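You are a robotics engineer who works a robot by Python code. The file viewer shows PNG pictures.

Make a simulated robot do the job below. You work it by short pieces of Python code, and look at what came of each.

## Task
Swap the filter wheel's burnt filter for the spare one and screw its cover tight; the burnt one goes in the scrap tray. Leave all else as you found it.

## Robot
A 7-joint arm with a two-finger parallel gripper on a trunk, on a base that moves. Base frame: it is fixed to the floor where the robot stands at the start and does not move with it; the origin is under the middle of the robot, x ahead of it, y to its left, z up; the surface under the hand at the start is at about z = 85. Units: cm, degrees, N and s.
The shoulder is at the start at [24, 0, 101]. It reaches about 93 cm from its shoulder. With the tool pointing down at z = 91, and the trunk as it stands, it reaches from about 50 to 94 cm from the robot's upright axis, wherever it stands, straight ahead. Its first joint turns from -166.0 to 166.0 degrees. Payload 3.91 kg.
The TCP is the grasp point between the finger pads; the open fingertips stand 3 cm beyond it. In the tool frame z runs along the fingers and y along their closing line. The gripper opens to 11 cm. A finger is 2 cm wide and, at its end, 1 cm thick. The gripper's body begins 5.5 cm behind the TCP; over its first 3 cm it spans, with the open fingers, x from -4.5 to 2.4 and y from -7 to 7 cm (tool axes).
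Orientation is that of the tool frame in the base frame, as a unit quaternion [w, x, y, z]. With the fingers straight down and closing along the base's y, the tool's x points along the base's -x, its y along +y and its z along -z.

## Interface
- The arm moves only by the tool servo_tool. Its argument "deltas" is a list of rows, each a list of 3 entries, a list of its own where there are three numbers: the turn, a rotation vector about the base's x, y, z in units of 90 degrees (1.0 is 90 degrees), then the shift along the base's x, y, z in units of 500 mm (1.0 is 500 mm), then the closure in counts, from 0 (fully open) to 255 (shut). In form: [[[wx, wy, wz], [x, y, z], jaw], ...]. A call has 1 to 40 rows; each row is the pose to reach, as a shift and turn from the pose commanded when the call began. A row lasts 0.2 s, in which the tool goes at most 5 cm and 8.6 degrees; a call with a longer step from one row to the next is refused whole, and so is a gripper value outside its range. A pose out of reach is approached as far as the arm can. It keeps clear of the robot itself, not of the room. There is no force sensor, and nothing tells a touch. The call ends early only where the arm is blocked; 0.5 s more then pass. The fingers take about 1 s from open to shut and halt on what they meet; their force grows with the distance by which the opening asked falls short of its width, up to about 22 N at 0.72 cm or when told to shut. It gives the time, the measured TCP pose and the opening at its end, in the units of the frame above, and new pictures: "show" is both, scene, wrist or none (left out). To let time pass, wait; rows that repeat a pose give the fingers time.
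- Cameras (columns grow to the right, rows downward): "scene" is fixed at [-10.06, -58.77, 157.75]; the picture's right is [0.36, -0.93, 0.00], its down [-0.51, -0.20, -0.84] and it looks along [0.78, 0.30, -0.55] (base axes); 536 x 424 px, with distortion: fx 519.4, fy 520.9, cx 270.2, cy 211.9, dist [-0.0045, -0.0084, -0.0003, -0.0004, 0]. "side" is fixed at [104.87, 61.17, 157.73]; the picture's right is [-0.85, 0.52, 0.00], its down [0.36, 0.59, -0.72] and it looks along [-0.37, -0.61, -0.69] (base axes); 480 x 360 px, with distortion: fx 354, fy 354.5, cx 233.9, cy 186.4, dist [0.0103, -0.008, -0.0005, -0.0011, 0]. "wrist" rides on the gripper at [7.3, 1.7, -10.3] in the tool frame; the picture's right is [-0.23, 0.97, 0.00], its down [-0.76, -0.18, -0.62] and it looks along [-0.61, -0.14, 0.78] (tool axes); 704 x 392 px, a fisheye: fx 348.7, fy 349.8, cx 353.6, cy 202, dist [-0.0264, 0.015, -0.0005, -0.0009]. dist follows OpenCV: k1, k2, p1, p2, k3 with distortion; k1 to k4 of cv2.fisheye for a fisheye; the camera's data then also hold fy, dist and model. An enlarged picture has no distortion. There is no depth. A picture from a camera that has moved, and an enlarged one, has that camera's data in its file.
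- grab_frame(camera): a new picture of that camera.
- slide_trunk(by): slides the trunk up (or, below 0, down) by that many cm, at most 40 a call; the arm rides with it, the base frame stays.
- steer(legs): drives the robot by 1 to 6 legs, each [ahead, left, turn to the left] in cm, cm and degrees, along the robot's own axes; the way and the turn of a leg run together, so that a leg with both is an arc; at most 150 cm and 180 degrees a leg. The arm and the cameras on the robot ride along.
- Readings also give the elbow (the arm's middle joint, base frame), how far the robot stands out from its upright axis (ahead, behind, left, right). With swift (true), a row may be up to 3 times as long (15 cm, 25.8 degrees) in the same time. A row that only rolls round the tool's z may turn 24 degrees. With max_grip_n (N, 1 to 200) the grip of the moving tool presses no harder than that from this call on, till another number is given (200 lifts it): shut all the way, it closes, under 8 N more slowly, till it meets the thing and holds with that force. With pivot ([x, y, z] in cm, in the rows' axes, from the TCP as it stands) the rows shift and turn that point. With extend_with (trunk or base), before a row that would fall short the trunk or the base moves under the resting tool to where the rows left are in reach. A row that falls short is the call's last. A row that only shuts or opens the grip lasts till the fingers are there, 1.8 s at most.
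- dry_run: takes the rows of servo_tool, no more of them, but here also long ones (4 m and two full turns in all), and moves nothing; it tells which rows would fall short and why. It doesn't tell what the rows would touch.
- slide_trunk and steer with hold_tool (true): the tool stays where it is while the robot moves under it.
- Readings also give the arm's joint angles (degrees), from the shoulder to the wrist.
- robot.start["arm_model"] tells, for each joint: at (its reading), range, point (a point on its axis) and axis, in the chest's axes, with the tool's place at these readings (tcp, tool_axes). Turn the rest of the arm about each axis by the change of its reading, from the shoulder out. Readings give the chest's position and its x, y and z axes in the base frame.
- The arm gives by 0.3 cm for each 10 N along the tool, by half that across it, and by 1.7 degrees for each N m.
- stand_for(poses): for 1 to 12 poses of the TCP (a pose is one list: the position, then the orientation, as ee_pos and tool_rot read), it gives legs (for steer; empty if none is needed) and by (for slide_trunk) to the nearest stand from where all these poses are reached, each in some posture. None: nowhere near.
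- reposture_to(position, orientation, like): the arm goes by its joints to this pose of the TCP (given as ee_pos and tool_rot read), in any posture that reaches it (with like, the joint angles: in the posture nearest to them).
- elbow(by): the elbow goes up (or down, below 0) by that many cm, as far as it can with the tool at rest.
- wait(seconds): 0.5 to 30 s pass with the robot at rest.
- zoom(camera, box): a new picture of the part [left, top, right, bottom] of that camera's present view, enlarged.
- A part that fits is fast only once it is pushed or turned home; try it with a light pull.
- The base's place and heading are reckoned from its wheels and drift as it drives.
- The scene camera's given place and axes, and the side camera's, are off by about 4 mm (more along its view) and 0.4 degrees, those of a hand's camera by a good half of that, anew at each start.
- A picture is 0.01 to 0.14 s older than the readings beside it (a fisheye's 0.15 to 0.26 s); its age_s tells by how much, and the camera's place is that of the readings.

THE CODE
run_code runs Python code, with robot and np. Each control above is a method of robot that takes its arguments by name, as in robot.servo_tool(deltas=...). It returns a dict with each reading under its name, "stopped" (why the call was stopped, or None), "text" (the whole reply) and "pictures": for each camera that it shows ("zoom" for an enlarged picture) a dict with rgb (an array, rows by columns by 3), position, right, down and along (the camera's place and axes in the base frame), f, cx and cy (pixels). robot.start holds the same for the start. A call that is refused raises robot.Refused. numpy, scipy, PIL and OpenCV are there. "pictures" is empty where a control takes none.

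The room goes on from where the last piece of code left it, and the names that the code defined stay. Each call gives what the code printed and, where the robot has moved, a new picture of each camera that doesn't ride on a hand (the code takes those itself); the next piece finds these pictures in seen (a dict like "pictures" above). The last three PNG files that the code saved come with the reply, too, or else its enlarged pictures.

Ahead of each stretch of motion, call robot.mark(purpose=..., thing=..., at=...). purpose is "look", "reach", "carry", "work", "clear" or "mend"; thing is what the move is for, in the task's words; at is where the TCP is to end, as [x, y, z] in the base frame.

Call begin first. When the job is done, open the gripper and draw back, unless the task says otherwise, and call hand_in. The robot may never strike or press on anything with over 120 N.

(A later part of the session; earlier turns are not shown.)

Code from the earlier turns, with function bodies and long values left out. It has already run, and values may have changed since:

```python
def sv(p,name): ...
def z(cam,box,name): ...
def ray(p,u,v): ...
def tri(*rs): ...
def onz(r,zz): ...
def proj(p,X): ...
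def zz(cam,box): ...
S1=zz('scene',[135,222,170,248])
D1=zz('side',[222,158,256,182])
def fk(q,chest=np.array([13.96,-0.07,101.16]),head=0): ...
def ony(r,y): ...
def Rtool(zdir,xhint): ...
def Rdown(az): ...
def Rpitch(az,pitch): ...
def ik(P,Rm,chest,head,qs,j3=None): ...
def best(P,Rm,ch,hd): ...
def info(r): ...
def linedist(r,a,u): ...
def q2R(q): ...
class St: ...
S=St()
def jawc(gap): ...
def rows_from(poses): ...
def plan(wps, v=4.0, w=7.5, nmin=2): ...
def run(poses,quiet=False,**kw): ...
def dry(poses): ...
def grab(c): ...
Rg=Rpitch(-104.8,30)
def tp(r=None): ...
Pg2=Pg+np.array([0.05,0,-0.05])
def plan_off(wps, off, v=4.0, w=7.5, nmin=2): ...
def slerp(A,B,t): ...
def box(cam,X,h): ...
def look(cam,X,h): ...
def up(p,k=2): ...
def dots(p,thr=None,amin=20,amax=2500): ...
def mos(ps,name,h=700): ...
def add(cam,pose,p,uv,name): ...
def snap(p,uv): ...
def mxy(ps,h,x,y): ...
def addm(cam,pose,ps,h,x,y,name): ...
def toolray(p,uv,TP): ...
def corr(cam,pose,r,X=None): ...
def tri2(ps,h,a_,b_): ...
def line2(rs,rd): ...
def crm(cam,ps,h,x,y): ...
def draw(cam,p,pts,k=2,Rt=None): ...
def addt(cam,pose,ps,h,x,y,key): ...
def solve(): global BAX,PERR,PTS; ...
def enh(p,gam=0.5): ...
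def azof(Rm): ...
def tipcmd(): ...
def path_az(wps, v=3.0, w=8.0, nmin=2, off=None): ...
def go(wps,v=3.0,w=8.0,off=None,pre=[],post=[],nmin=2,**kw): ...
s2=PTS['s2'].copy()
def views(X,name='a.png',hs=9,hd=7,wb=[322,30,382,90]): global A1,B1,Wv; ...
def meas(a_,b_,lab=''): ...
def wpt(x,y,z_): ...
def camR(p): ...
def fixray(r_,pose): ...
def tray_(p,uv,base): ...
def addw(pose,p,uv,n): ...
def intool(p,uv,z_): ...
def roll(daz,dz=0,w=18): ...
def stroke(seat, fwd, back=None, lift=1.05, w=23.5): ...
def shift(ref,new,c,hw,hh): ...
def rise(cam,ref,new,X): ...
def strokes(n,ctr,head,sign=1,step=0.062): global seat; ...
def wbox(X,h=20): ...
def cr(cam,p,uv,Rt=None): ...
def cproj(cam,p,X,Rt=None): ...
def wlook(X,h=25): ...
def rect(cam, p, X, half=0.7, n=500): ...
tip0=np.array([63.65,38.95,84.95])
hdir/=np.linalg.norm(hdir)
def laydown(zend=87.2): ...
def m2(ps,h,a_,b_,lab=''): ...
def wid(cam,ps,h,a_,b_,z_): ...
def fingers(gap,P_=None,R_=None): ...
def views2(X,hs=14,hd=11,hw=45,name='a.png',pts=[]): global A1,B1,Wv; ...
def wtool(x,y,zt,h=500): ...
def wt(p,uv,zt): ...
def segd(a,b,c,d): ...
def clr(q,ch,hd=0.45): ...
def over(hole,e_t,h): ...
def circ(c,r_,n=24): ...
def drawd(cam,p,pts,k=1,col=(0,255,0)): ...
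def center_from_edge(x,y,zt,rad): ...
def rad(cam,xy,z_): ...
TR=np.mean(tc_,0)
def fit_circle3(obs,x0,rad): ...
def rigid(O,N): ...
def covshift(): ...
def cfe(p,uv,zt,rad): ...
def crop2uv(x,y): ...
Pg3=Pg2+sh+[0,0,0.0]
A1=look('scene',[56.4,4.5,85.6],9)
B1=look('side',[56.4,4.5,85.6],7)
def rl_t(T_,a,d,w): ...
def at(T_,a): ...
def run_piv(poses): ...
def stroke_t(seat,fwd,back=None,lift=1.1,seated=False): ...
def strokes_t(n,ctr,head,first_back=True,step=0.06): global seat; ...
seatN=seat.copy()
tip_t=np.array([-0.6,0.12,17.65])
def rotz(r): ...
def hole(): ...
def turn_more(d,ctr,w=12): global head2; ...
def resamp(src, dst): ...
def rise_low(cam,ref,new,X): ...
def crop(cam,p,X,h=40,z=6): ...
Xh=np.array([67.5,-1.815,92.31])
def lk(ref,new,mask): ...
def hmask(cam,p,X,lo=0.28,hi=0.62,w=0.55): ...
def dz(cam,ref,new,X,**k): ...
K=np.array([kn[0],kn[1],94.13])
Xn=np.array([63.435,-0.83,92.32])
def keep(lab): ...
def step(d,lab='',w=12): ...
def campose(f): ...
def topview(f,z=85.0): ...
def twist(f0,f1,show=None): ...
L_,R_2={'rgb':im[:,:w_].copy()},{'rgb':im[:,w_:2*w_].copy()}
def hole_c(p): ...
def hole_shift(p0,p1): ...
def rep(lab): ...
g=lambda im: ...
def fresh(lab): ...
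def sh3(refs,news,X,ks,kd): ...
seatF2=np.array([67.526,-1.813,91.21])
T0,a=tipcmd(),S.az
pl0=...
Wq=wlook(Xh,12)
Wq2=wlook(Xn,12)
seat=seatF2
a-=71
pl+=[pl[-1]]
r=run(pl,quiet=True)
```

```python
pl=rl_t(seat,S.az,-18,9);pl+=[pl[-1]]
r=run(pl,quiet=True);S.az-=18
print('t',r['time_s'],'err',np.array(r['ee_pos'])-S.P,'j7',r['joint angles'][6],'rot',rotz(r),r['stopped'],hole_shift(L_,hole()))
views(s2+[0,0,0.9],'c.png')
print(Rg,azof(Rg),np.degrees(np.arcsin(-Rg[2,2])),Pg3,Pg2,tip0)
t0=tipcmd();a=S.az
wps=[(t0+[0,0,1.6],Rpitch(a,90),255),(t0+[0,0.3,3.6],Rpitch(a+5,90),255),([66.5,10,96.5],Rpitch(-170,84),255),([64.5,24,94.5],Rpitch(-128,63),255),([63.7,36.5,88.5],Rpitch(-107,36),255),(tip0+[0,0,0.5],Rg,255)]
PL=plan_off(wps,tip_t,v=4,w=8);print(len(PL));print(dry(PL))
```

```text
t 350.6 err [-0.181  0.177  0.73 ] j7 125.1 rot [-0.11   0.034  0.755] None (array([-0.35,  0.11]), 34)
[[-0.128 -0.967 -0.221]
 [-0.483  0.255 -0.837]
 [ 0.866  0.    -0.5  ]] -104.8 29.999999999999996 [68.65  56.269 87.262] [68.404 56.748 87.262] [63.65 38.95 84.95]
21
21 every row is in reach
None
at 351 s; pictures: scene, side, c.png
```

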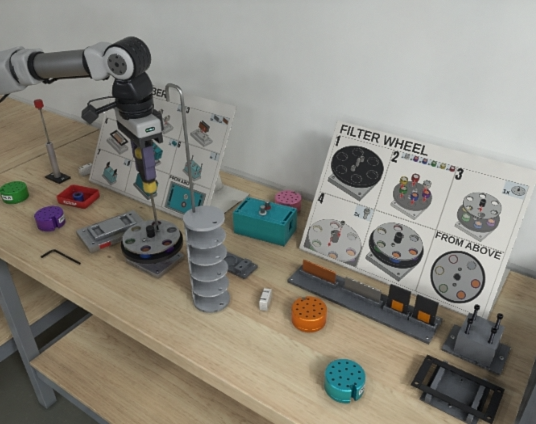

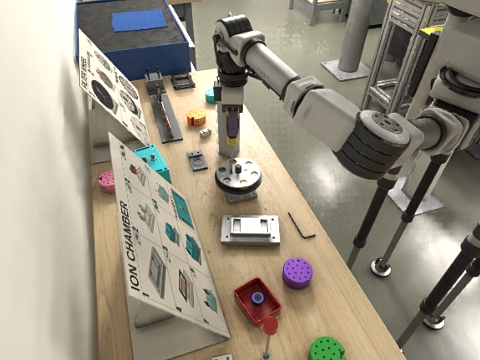

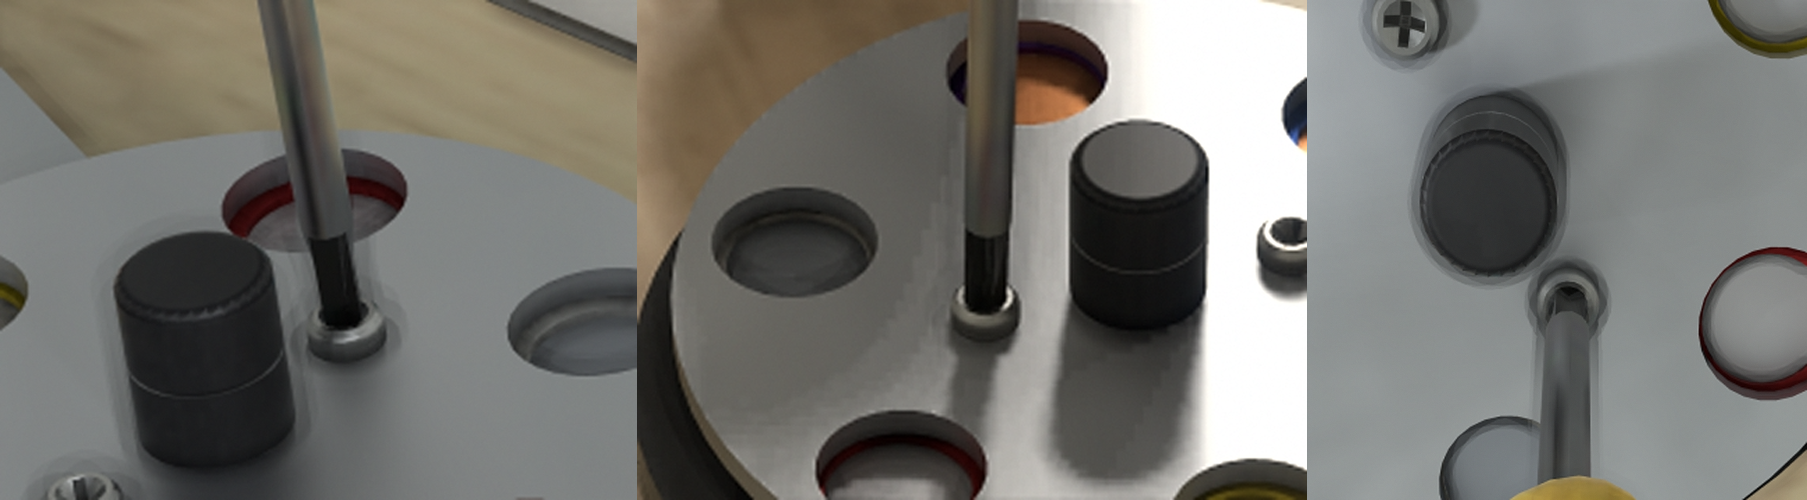

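```python
sc_,sd_=grab('scene'),grab('side')
def rayc(p,uv): 
    d=np.array(p['right'])*(uv[0]-p['cx'])/p['f']+np.array(p['down'])*(uv[1]-p['cy'])/p['f']+np.array(p['along']);return np.array(p['position']),d/np.linalg.norm(d)
def tr2(a,b):
    A_=np.zeros((3,3));b_=np.zeros(3)
    for o,d in(rayc(sc_,a),rayc(sd_,b)): M=np.eye(3)-np.outer(d,d);A_+=M;b_+=M@o
    return np.linalg.solve(A_,b_)
stick=tr2((38,104),(270,326));print('stick top',stick,'purple',tr2((50,213),(297,268)),'green',tr2((13,189),(327,350)))
t0=tipcmd();a=S.az
wps=[(t0+[0,0,1.6],Rpitch(a,90),255),(t0+[0,0.3,3.8],Rpitch(a+6,90),255),([66.3,9,96.5],Rpitch(-165,87),255),([64.5,23,94.8],Rpitch(-113,70),255),([63.7,36.5,88.5],Rpitch(-103,37),255),(tip0+[0,0,0.5],Rg,255)]
PL=plan_off(wps,tip_t,v=4,w=8);dry(PL)
pts=np.array([[x,y,z] for x in(-4.5,4) for y in(-10.5,0,10.5) for z in(-5.5,-10,-15)]+[[10,1.7,-11],[0,0,0],[0,0,17.6]])
for P_,R_,_ in PL:
    Wp=P_+pts@R_.T;dd=np.hypot(np.linalg.norm(Wp[:,:2]-stick[:2],axis=1),np.maximum(Wp[:,2]-stick[2],0))
    print(np.round(P_+R_@tip_t,1),np.round(P_,1),'xmax',Wp[:,0].max().round(1),'stick',dd.min().round(1))
```

```text
stick top [ 88.13   44.332 106.893] purple [69.012 29.873 87.925] green [75.283 47.322 87.517]
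24 every row is in reach
[67.5 -1.8 92.5] [ 67.   -1.6 110.2] xmax 76.6 stick 40.6
[67.5 -1.6 94.7] [ 66.9  -1.4 112.4] xmax 76.0 stick 41.2
[67.5 -0.8 95.5] [ 67.   -0.7 113.1] xmax 75.2 stick 40.9
[67.3  0.7 95.9] [ 67.    0.8 113.5] xmax 74.2 stick 39.1
[67.1  2.8 96.2] [ 66.9   2.7 113.8] xmax 73.0 stick 37.3
[66.8  5.  96.4] [ 66.8   5.  114. ] xmax 72.1 stick 35.5
[66.5  7.3 96.5] [ 66.7   7.3 114.1] xmax 73.4 stick 34.2
[66.3  9.3 96.5] [ 66.7   9.4 114.2] xmax 74.8 stick 33.1
[66.  11.3 96.4] [ 67.   11.9 114.1] xmax 76.5 stick 31.7
[65.7 13.2 96.3] [ 67.2  14.5 113.9] xmax 78.0 stick 30.6
[65.4 15.2 96.1] [ 67.2  17.2 113.5] xmax 79.1 stick 29.9
[65.2 17.1 95.8] [ 67.2  19.9 113.1] xmax 79.8 stick 28.6
[64.9 19.1 95.5] [ 67.1  22.6 112.7] xmax 80.2 stick 26.4
[64.7 21.1 95.2] [ 67.   25.4 112.1] xmax 80.3 stick 23.0
[64.5 23.1 94.8] [ 66.8  28.2 111.5] xmax 80.1 stick 19.1
[64.3 25.2 94.3] [ 66.9  31.8 110.5] xmax 80.4 stick 15.4
[64.2 27.4 93.5] [ 67.   35.4 109.1] xmax 80.7 stick 12.0
[64.  29.6 92.6] [ 67.   38.9 107.3] xmax 80.8 stick 9.6
[63.9 31.7 91.6] [ 67.   42.3 105.4] xmax 80.8 stick 9.2
[63.8 33.8 90.4] [ 67.   45.6 103.1] xmax 80.7 stick 10.6
[63.7 35.7 89.1] [ 66.9  48.6 100.7] xmax 80.5 stick 11.2
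[63.7 37.4 87.5] [67.2 51.2 98. ] xmax 80.9 stick 12.2
[63.7 38.5 86.2] [67.4 52.7 95.9] xmax 81.4 stick 12.9
[63.6 39.  85.4] [67.6 53.4 94.8] xmax 81.6 stick 13.3
at 351 s; pictures: scene, side
```

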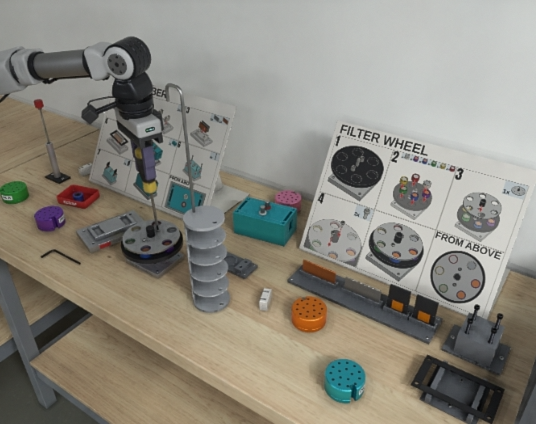

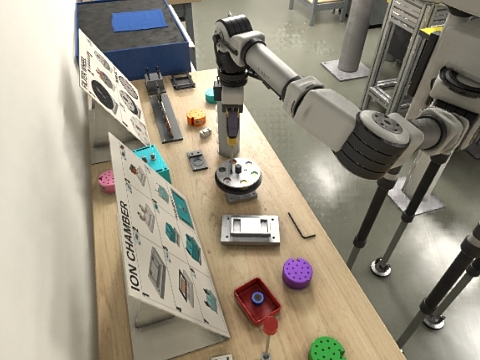

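```python
robot.mark(purpose="carry",thing="screwdriver",at=list(map(float,laydown()[-1][0])))
r=run(PL+[PL[-1]]);S.az=-104.8
Xt=tip0+[0,0,0.5]
A1,B1=look('scene',Xt+hdir*3,22),look('side',Xt+hdir*2,22)
mos([A1,B1,grab('wrist')],'a.png',500)
print(laydown()[0][0],S.P,laydown()[-1][0])
```

```text
t 355.9 pos [67.54, 53.46, 94.7] rot [-0.396, -0.528, 0.686, -0.305] gap 3.35 stop None
  q [-82.2, 78.5, 87.8, 76.5, 43.5, 107.2, 101.0] elbow [36.65, 63.72, 105.79] chest [18.01, 29.39, 113.12] base [4.13, 29.44, -0.5]
  err [-0.054  0.052 -0.095] [-0.009 -0.015 -0.021]
[67.481 53.488 93.53 ] [67.594 53.408 94.795] [68.032 55.583 87.2  ]
at 356 s; pictures: scene, side
```

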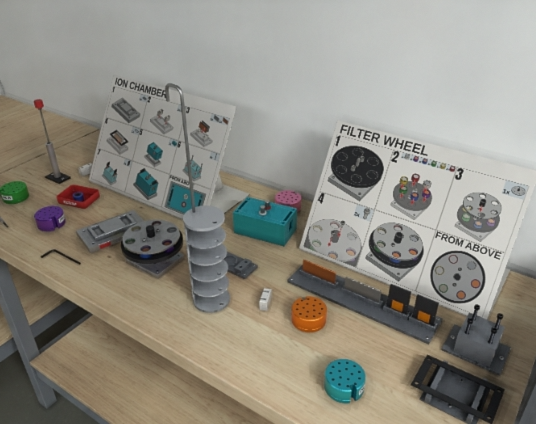

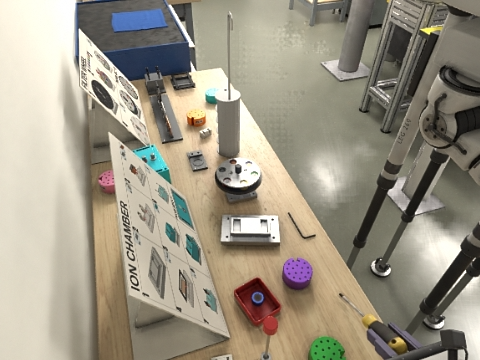

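```python
def laydown2(zend=87.25):
    tipz=84.85;L=17.64;a1=np.arcsin((zend-tipz)/L);a0=np.radians(31.9)
    c=np.array([tip0[0],tip0[1],tipz])+np.array([0.115,-0.03,0])
    return [(c+L*(np.cos(a0+(a1-a0)*t)*hdir+np.array([0,0,np.sin(a0+(a1-a0)*t)])),Rg,255) for t in [0,0.06,0.18,0.34,0.5,0.66,0.8,0.92,0.98,1]]
LD=laydown2();print(LD[0][0],LD[-1][0])
r=run(LD+[LD[-1]],max_grip_n=4)
B1=look('side',tip0+hdir*6+[0,0,1],40)
mos([B1,grab('wrist')],'a.png',500)
```

```text
[67.581 53.402 94.172] [68.218 55.819 87.25 ]
t 358.2 pos [68.26, 55.89, 87.43] rot [-0.396, -0.528, 0.686, -0.305] gap 3.36 stop None
  q [-78.5, 73.7, 90.6, 65.0, 49.8, 108.9, 110.7] elbow [38.74, 62.45, 102.98] chest [17.99, 29.38, 113.12] base [4.12, 29.44, -0.5]
  err [0.042 0.071 0.18 ] [-0.009 -0.015 -0.021]
at 358 s; pictures: scene, side, a.png
```

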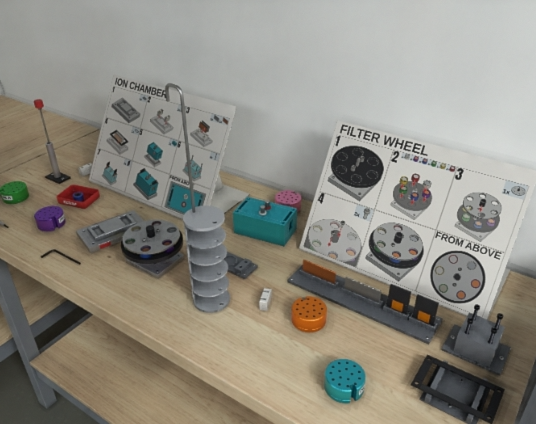

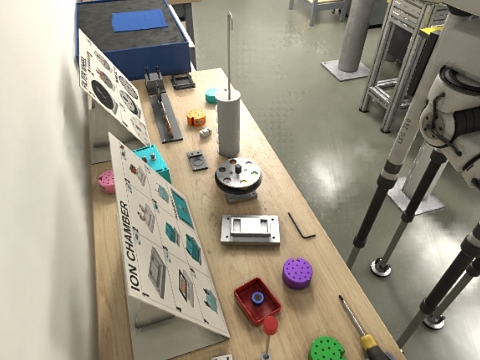

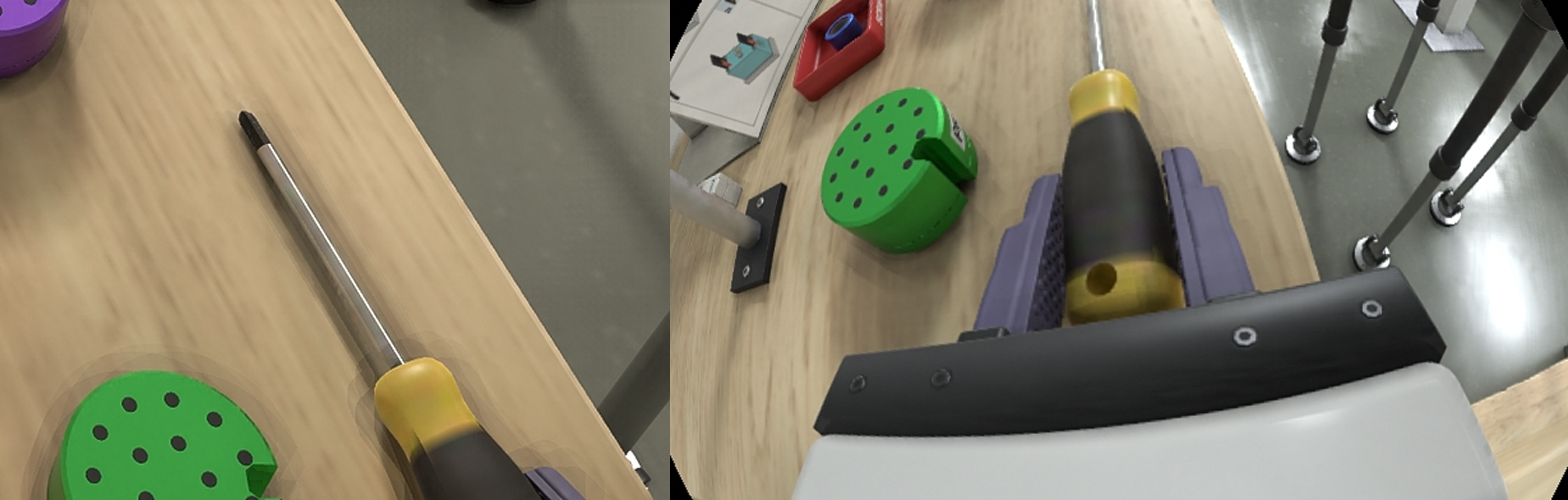

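```python
robot.mark(purpose="clear",thing="screwdriver",at=list(map(float,S.P+hdir*4+[0,0,16])))
r=run([(S.P,Rg,jawc(3.6))]*2+[(S.P,Rg,jawc(5))]+[(S.P,Rg,jawc(5))]*2)
B2=look('side',tip0+hdir*6+[0,0,1],40)
mos([B2,grab('wrist')],'a.png',500)
```

```text
t 360.1 pos [68.19, 55.83, 87.28] rot [-0.397, -0.528, 0.686, -0.305] gap 4.99 stop None
  q [-78.5, 73.7, 90.6, 65.1, 49.7, 108.9, 110.6] elbow [38.74, 62.45, 102.98] chest [17.99, 29.38, 113.12] base [4.12, 29.44, -0.5]
  err [-0.028  0.011  0.03 ] [-0.069  0.064 -0.056]
at 360 s; pictures: scene, side, a.png
```

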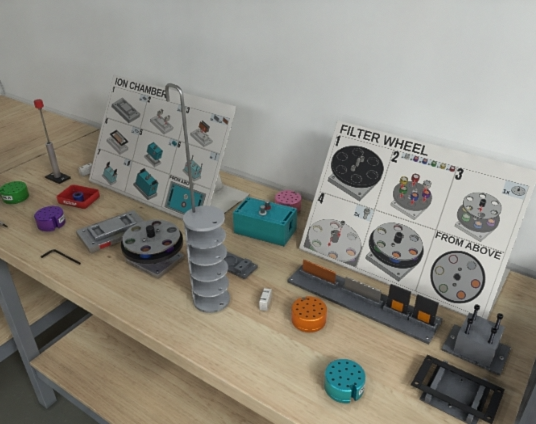

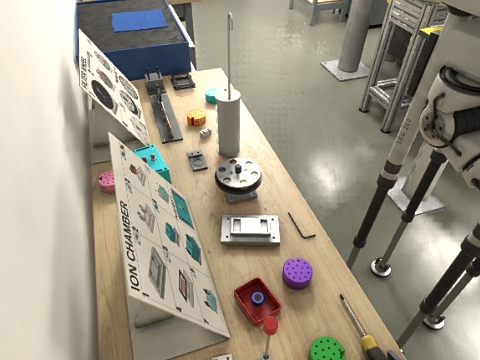

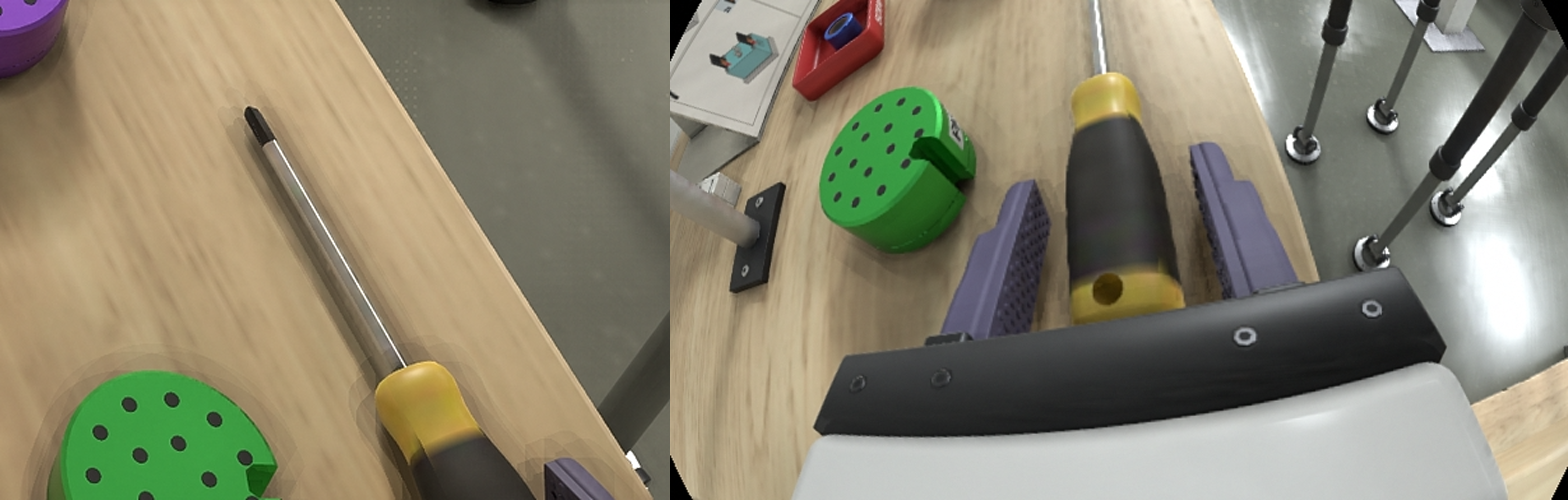

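```python
P0=S.P.copy()
r=run(plan([(P0+hdir*0.6+[0,0,4],Rg,jawc(5.2)),(P0+hdir*2+[0,0,9],Rg,jawc(8)),(P0+hdir*4+[0,0,16],Rg,0)],v=4)+[(P0+hdir*4+[0,0,16],Rg,0)],max_grip_n=200)
robot.wait(seconds=1.0)
Cs,Cd=look('scene',K-[0,0,1.2],11),look('side',K-[0,0,1.2],8)
refs=(resamp(S1,Cs),resamp(D1,Cd))
print('knob',sh3(refs,(Cs,Cd),K,dict(lo=-0.8,hi=1.5,w=1.4),dict(lo=-1.3,hi=1.5,w=1.6)))
print('near',sh3(refs,(Cs,Cd),Xn,dict(lo=0.15,hi=0.75,w=0.6),dict(lo=0.2,hi=0.8,w=0.8)))
print('far',sh3(refs,(Cs,Cd),Xh,dict(lo=0.15,hi=0.75,w=0.6),dict(lo=0.2,hi=0.8,w=0.8)))
mos([look('scene',K-[0,0,3.5],42),look('side',K-[0,0,3],30),look('side',TR,26)],'f1.png',460)
s0,d0=robot.start['pictures'].get('scene'),robot.start['pictures'].get('side')
sN,dN=grab('scene'),grab('side')
mos([s0,sN],'f2.png',700)
mos([d0,dN,grab('wrist')],'f3.png',420)
```

```text
t 362.1 pos [69.23, 59.73, 103.24] rot [-0.395, -0.529, 0.687, -0.304] gap 11.01 stop None
  q [-76.7, 92.0, 93.1, 60.2, 31.6, 115.3, 108.2] elbow [40.19, 63.34, 114.45] chest [18.08, 29.42, 113.39] base [4.13, 29.44, -0.5]
  err [-0.007  0.043 -0.01 ] [ 0.211 -0.043 -0.013]
knob ([0.025, 0.0232, -0.0043], [-0.07, 0.03, -0.1, -0.03])
near ([-0.0066, -0.0024, -0.0184], [0.07, -0.03, 0.11, 0.03])
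far ([0.0005, 0.0023, -0.0167], [0.09, -0.04, 0.12, 0.04])
at 363 s; pictures: scene, side, f1.png, f2.png, f3.png
```

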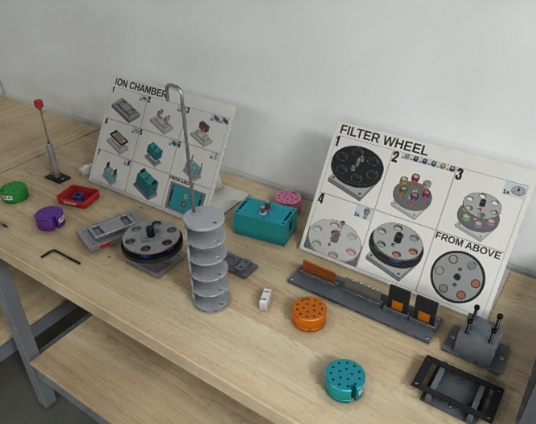

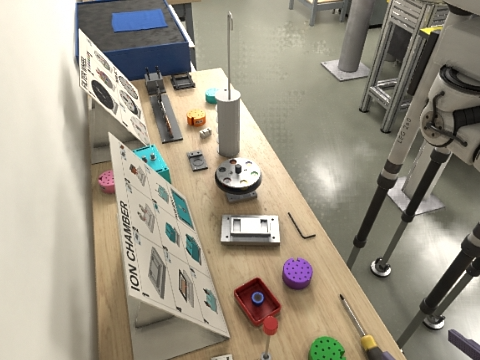

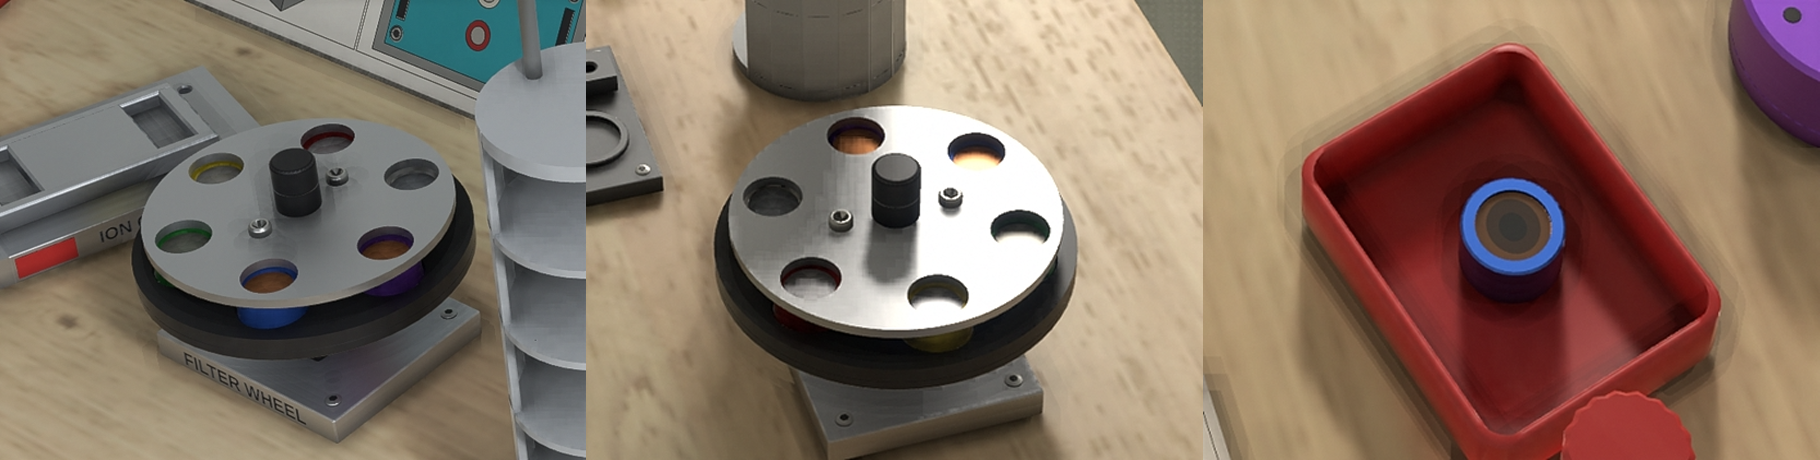

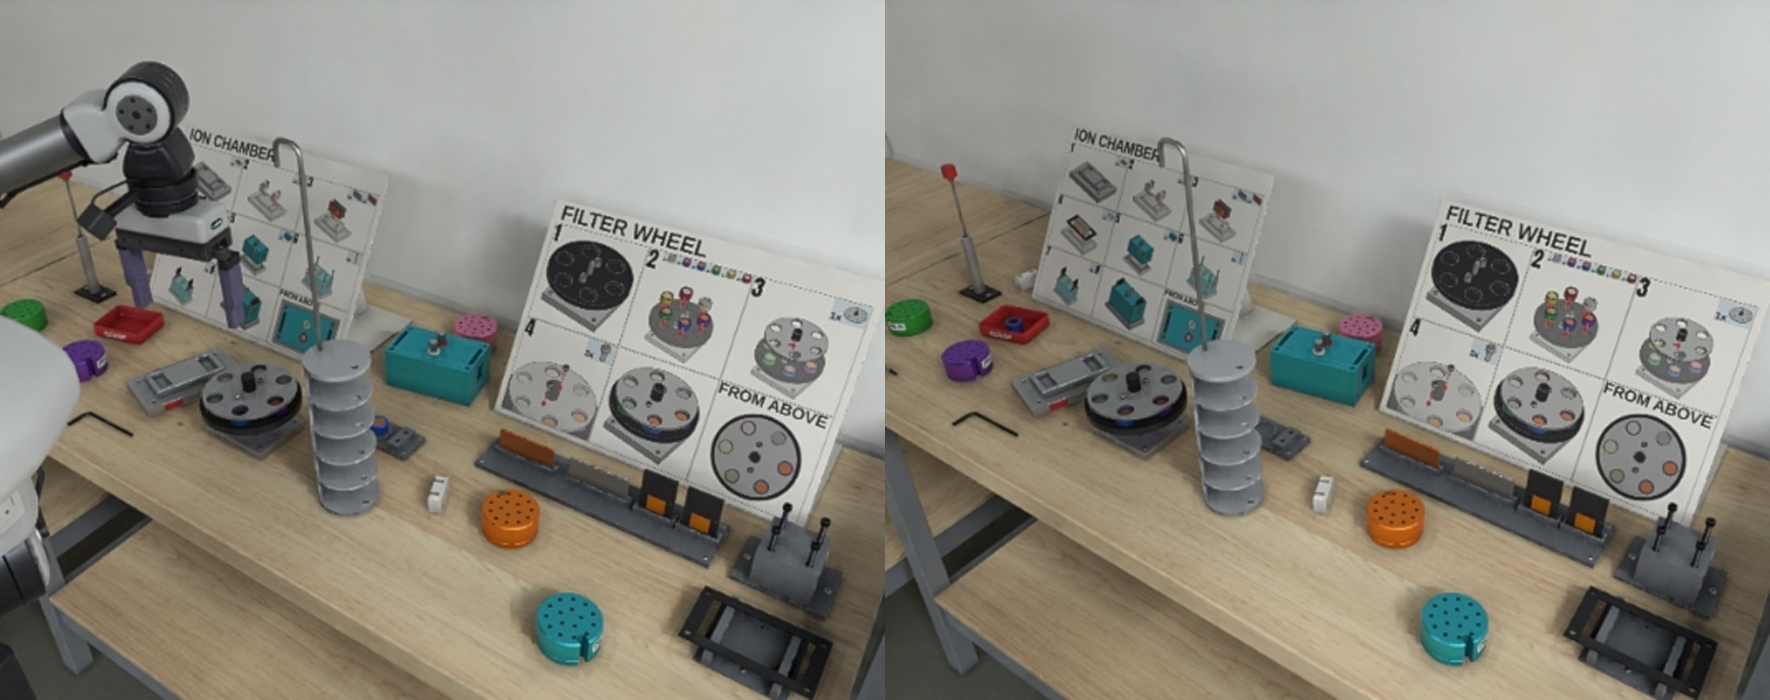

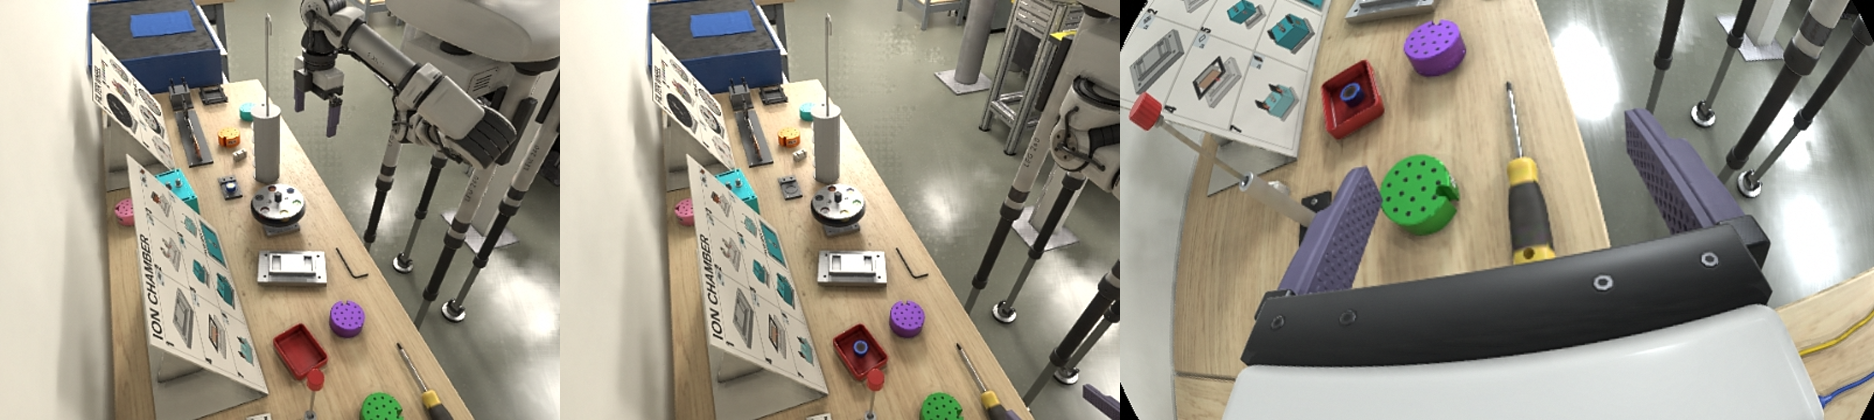

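Request:
hand_in()

```text
Handed in.
```

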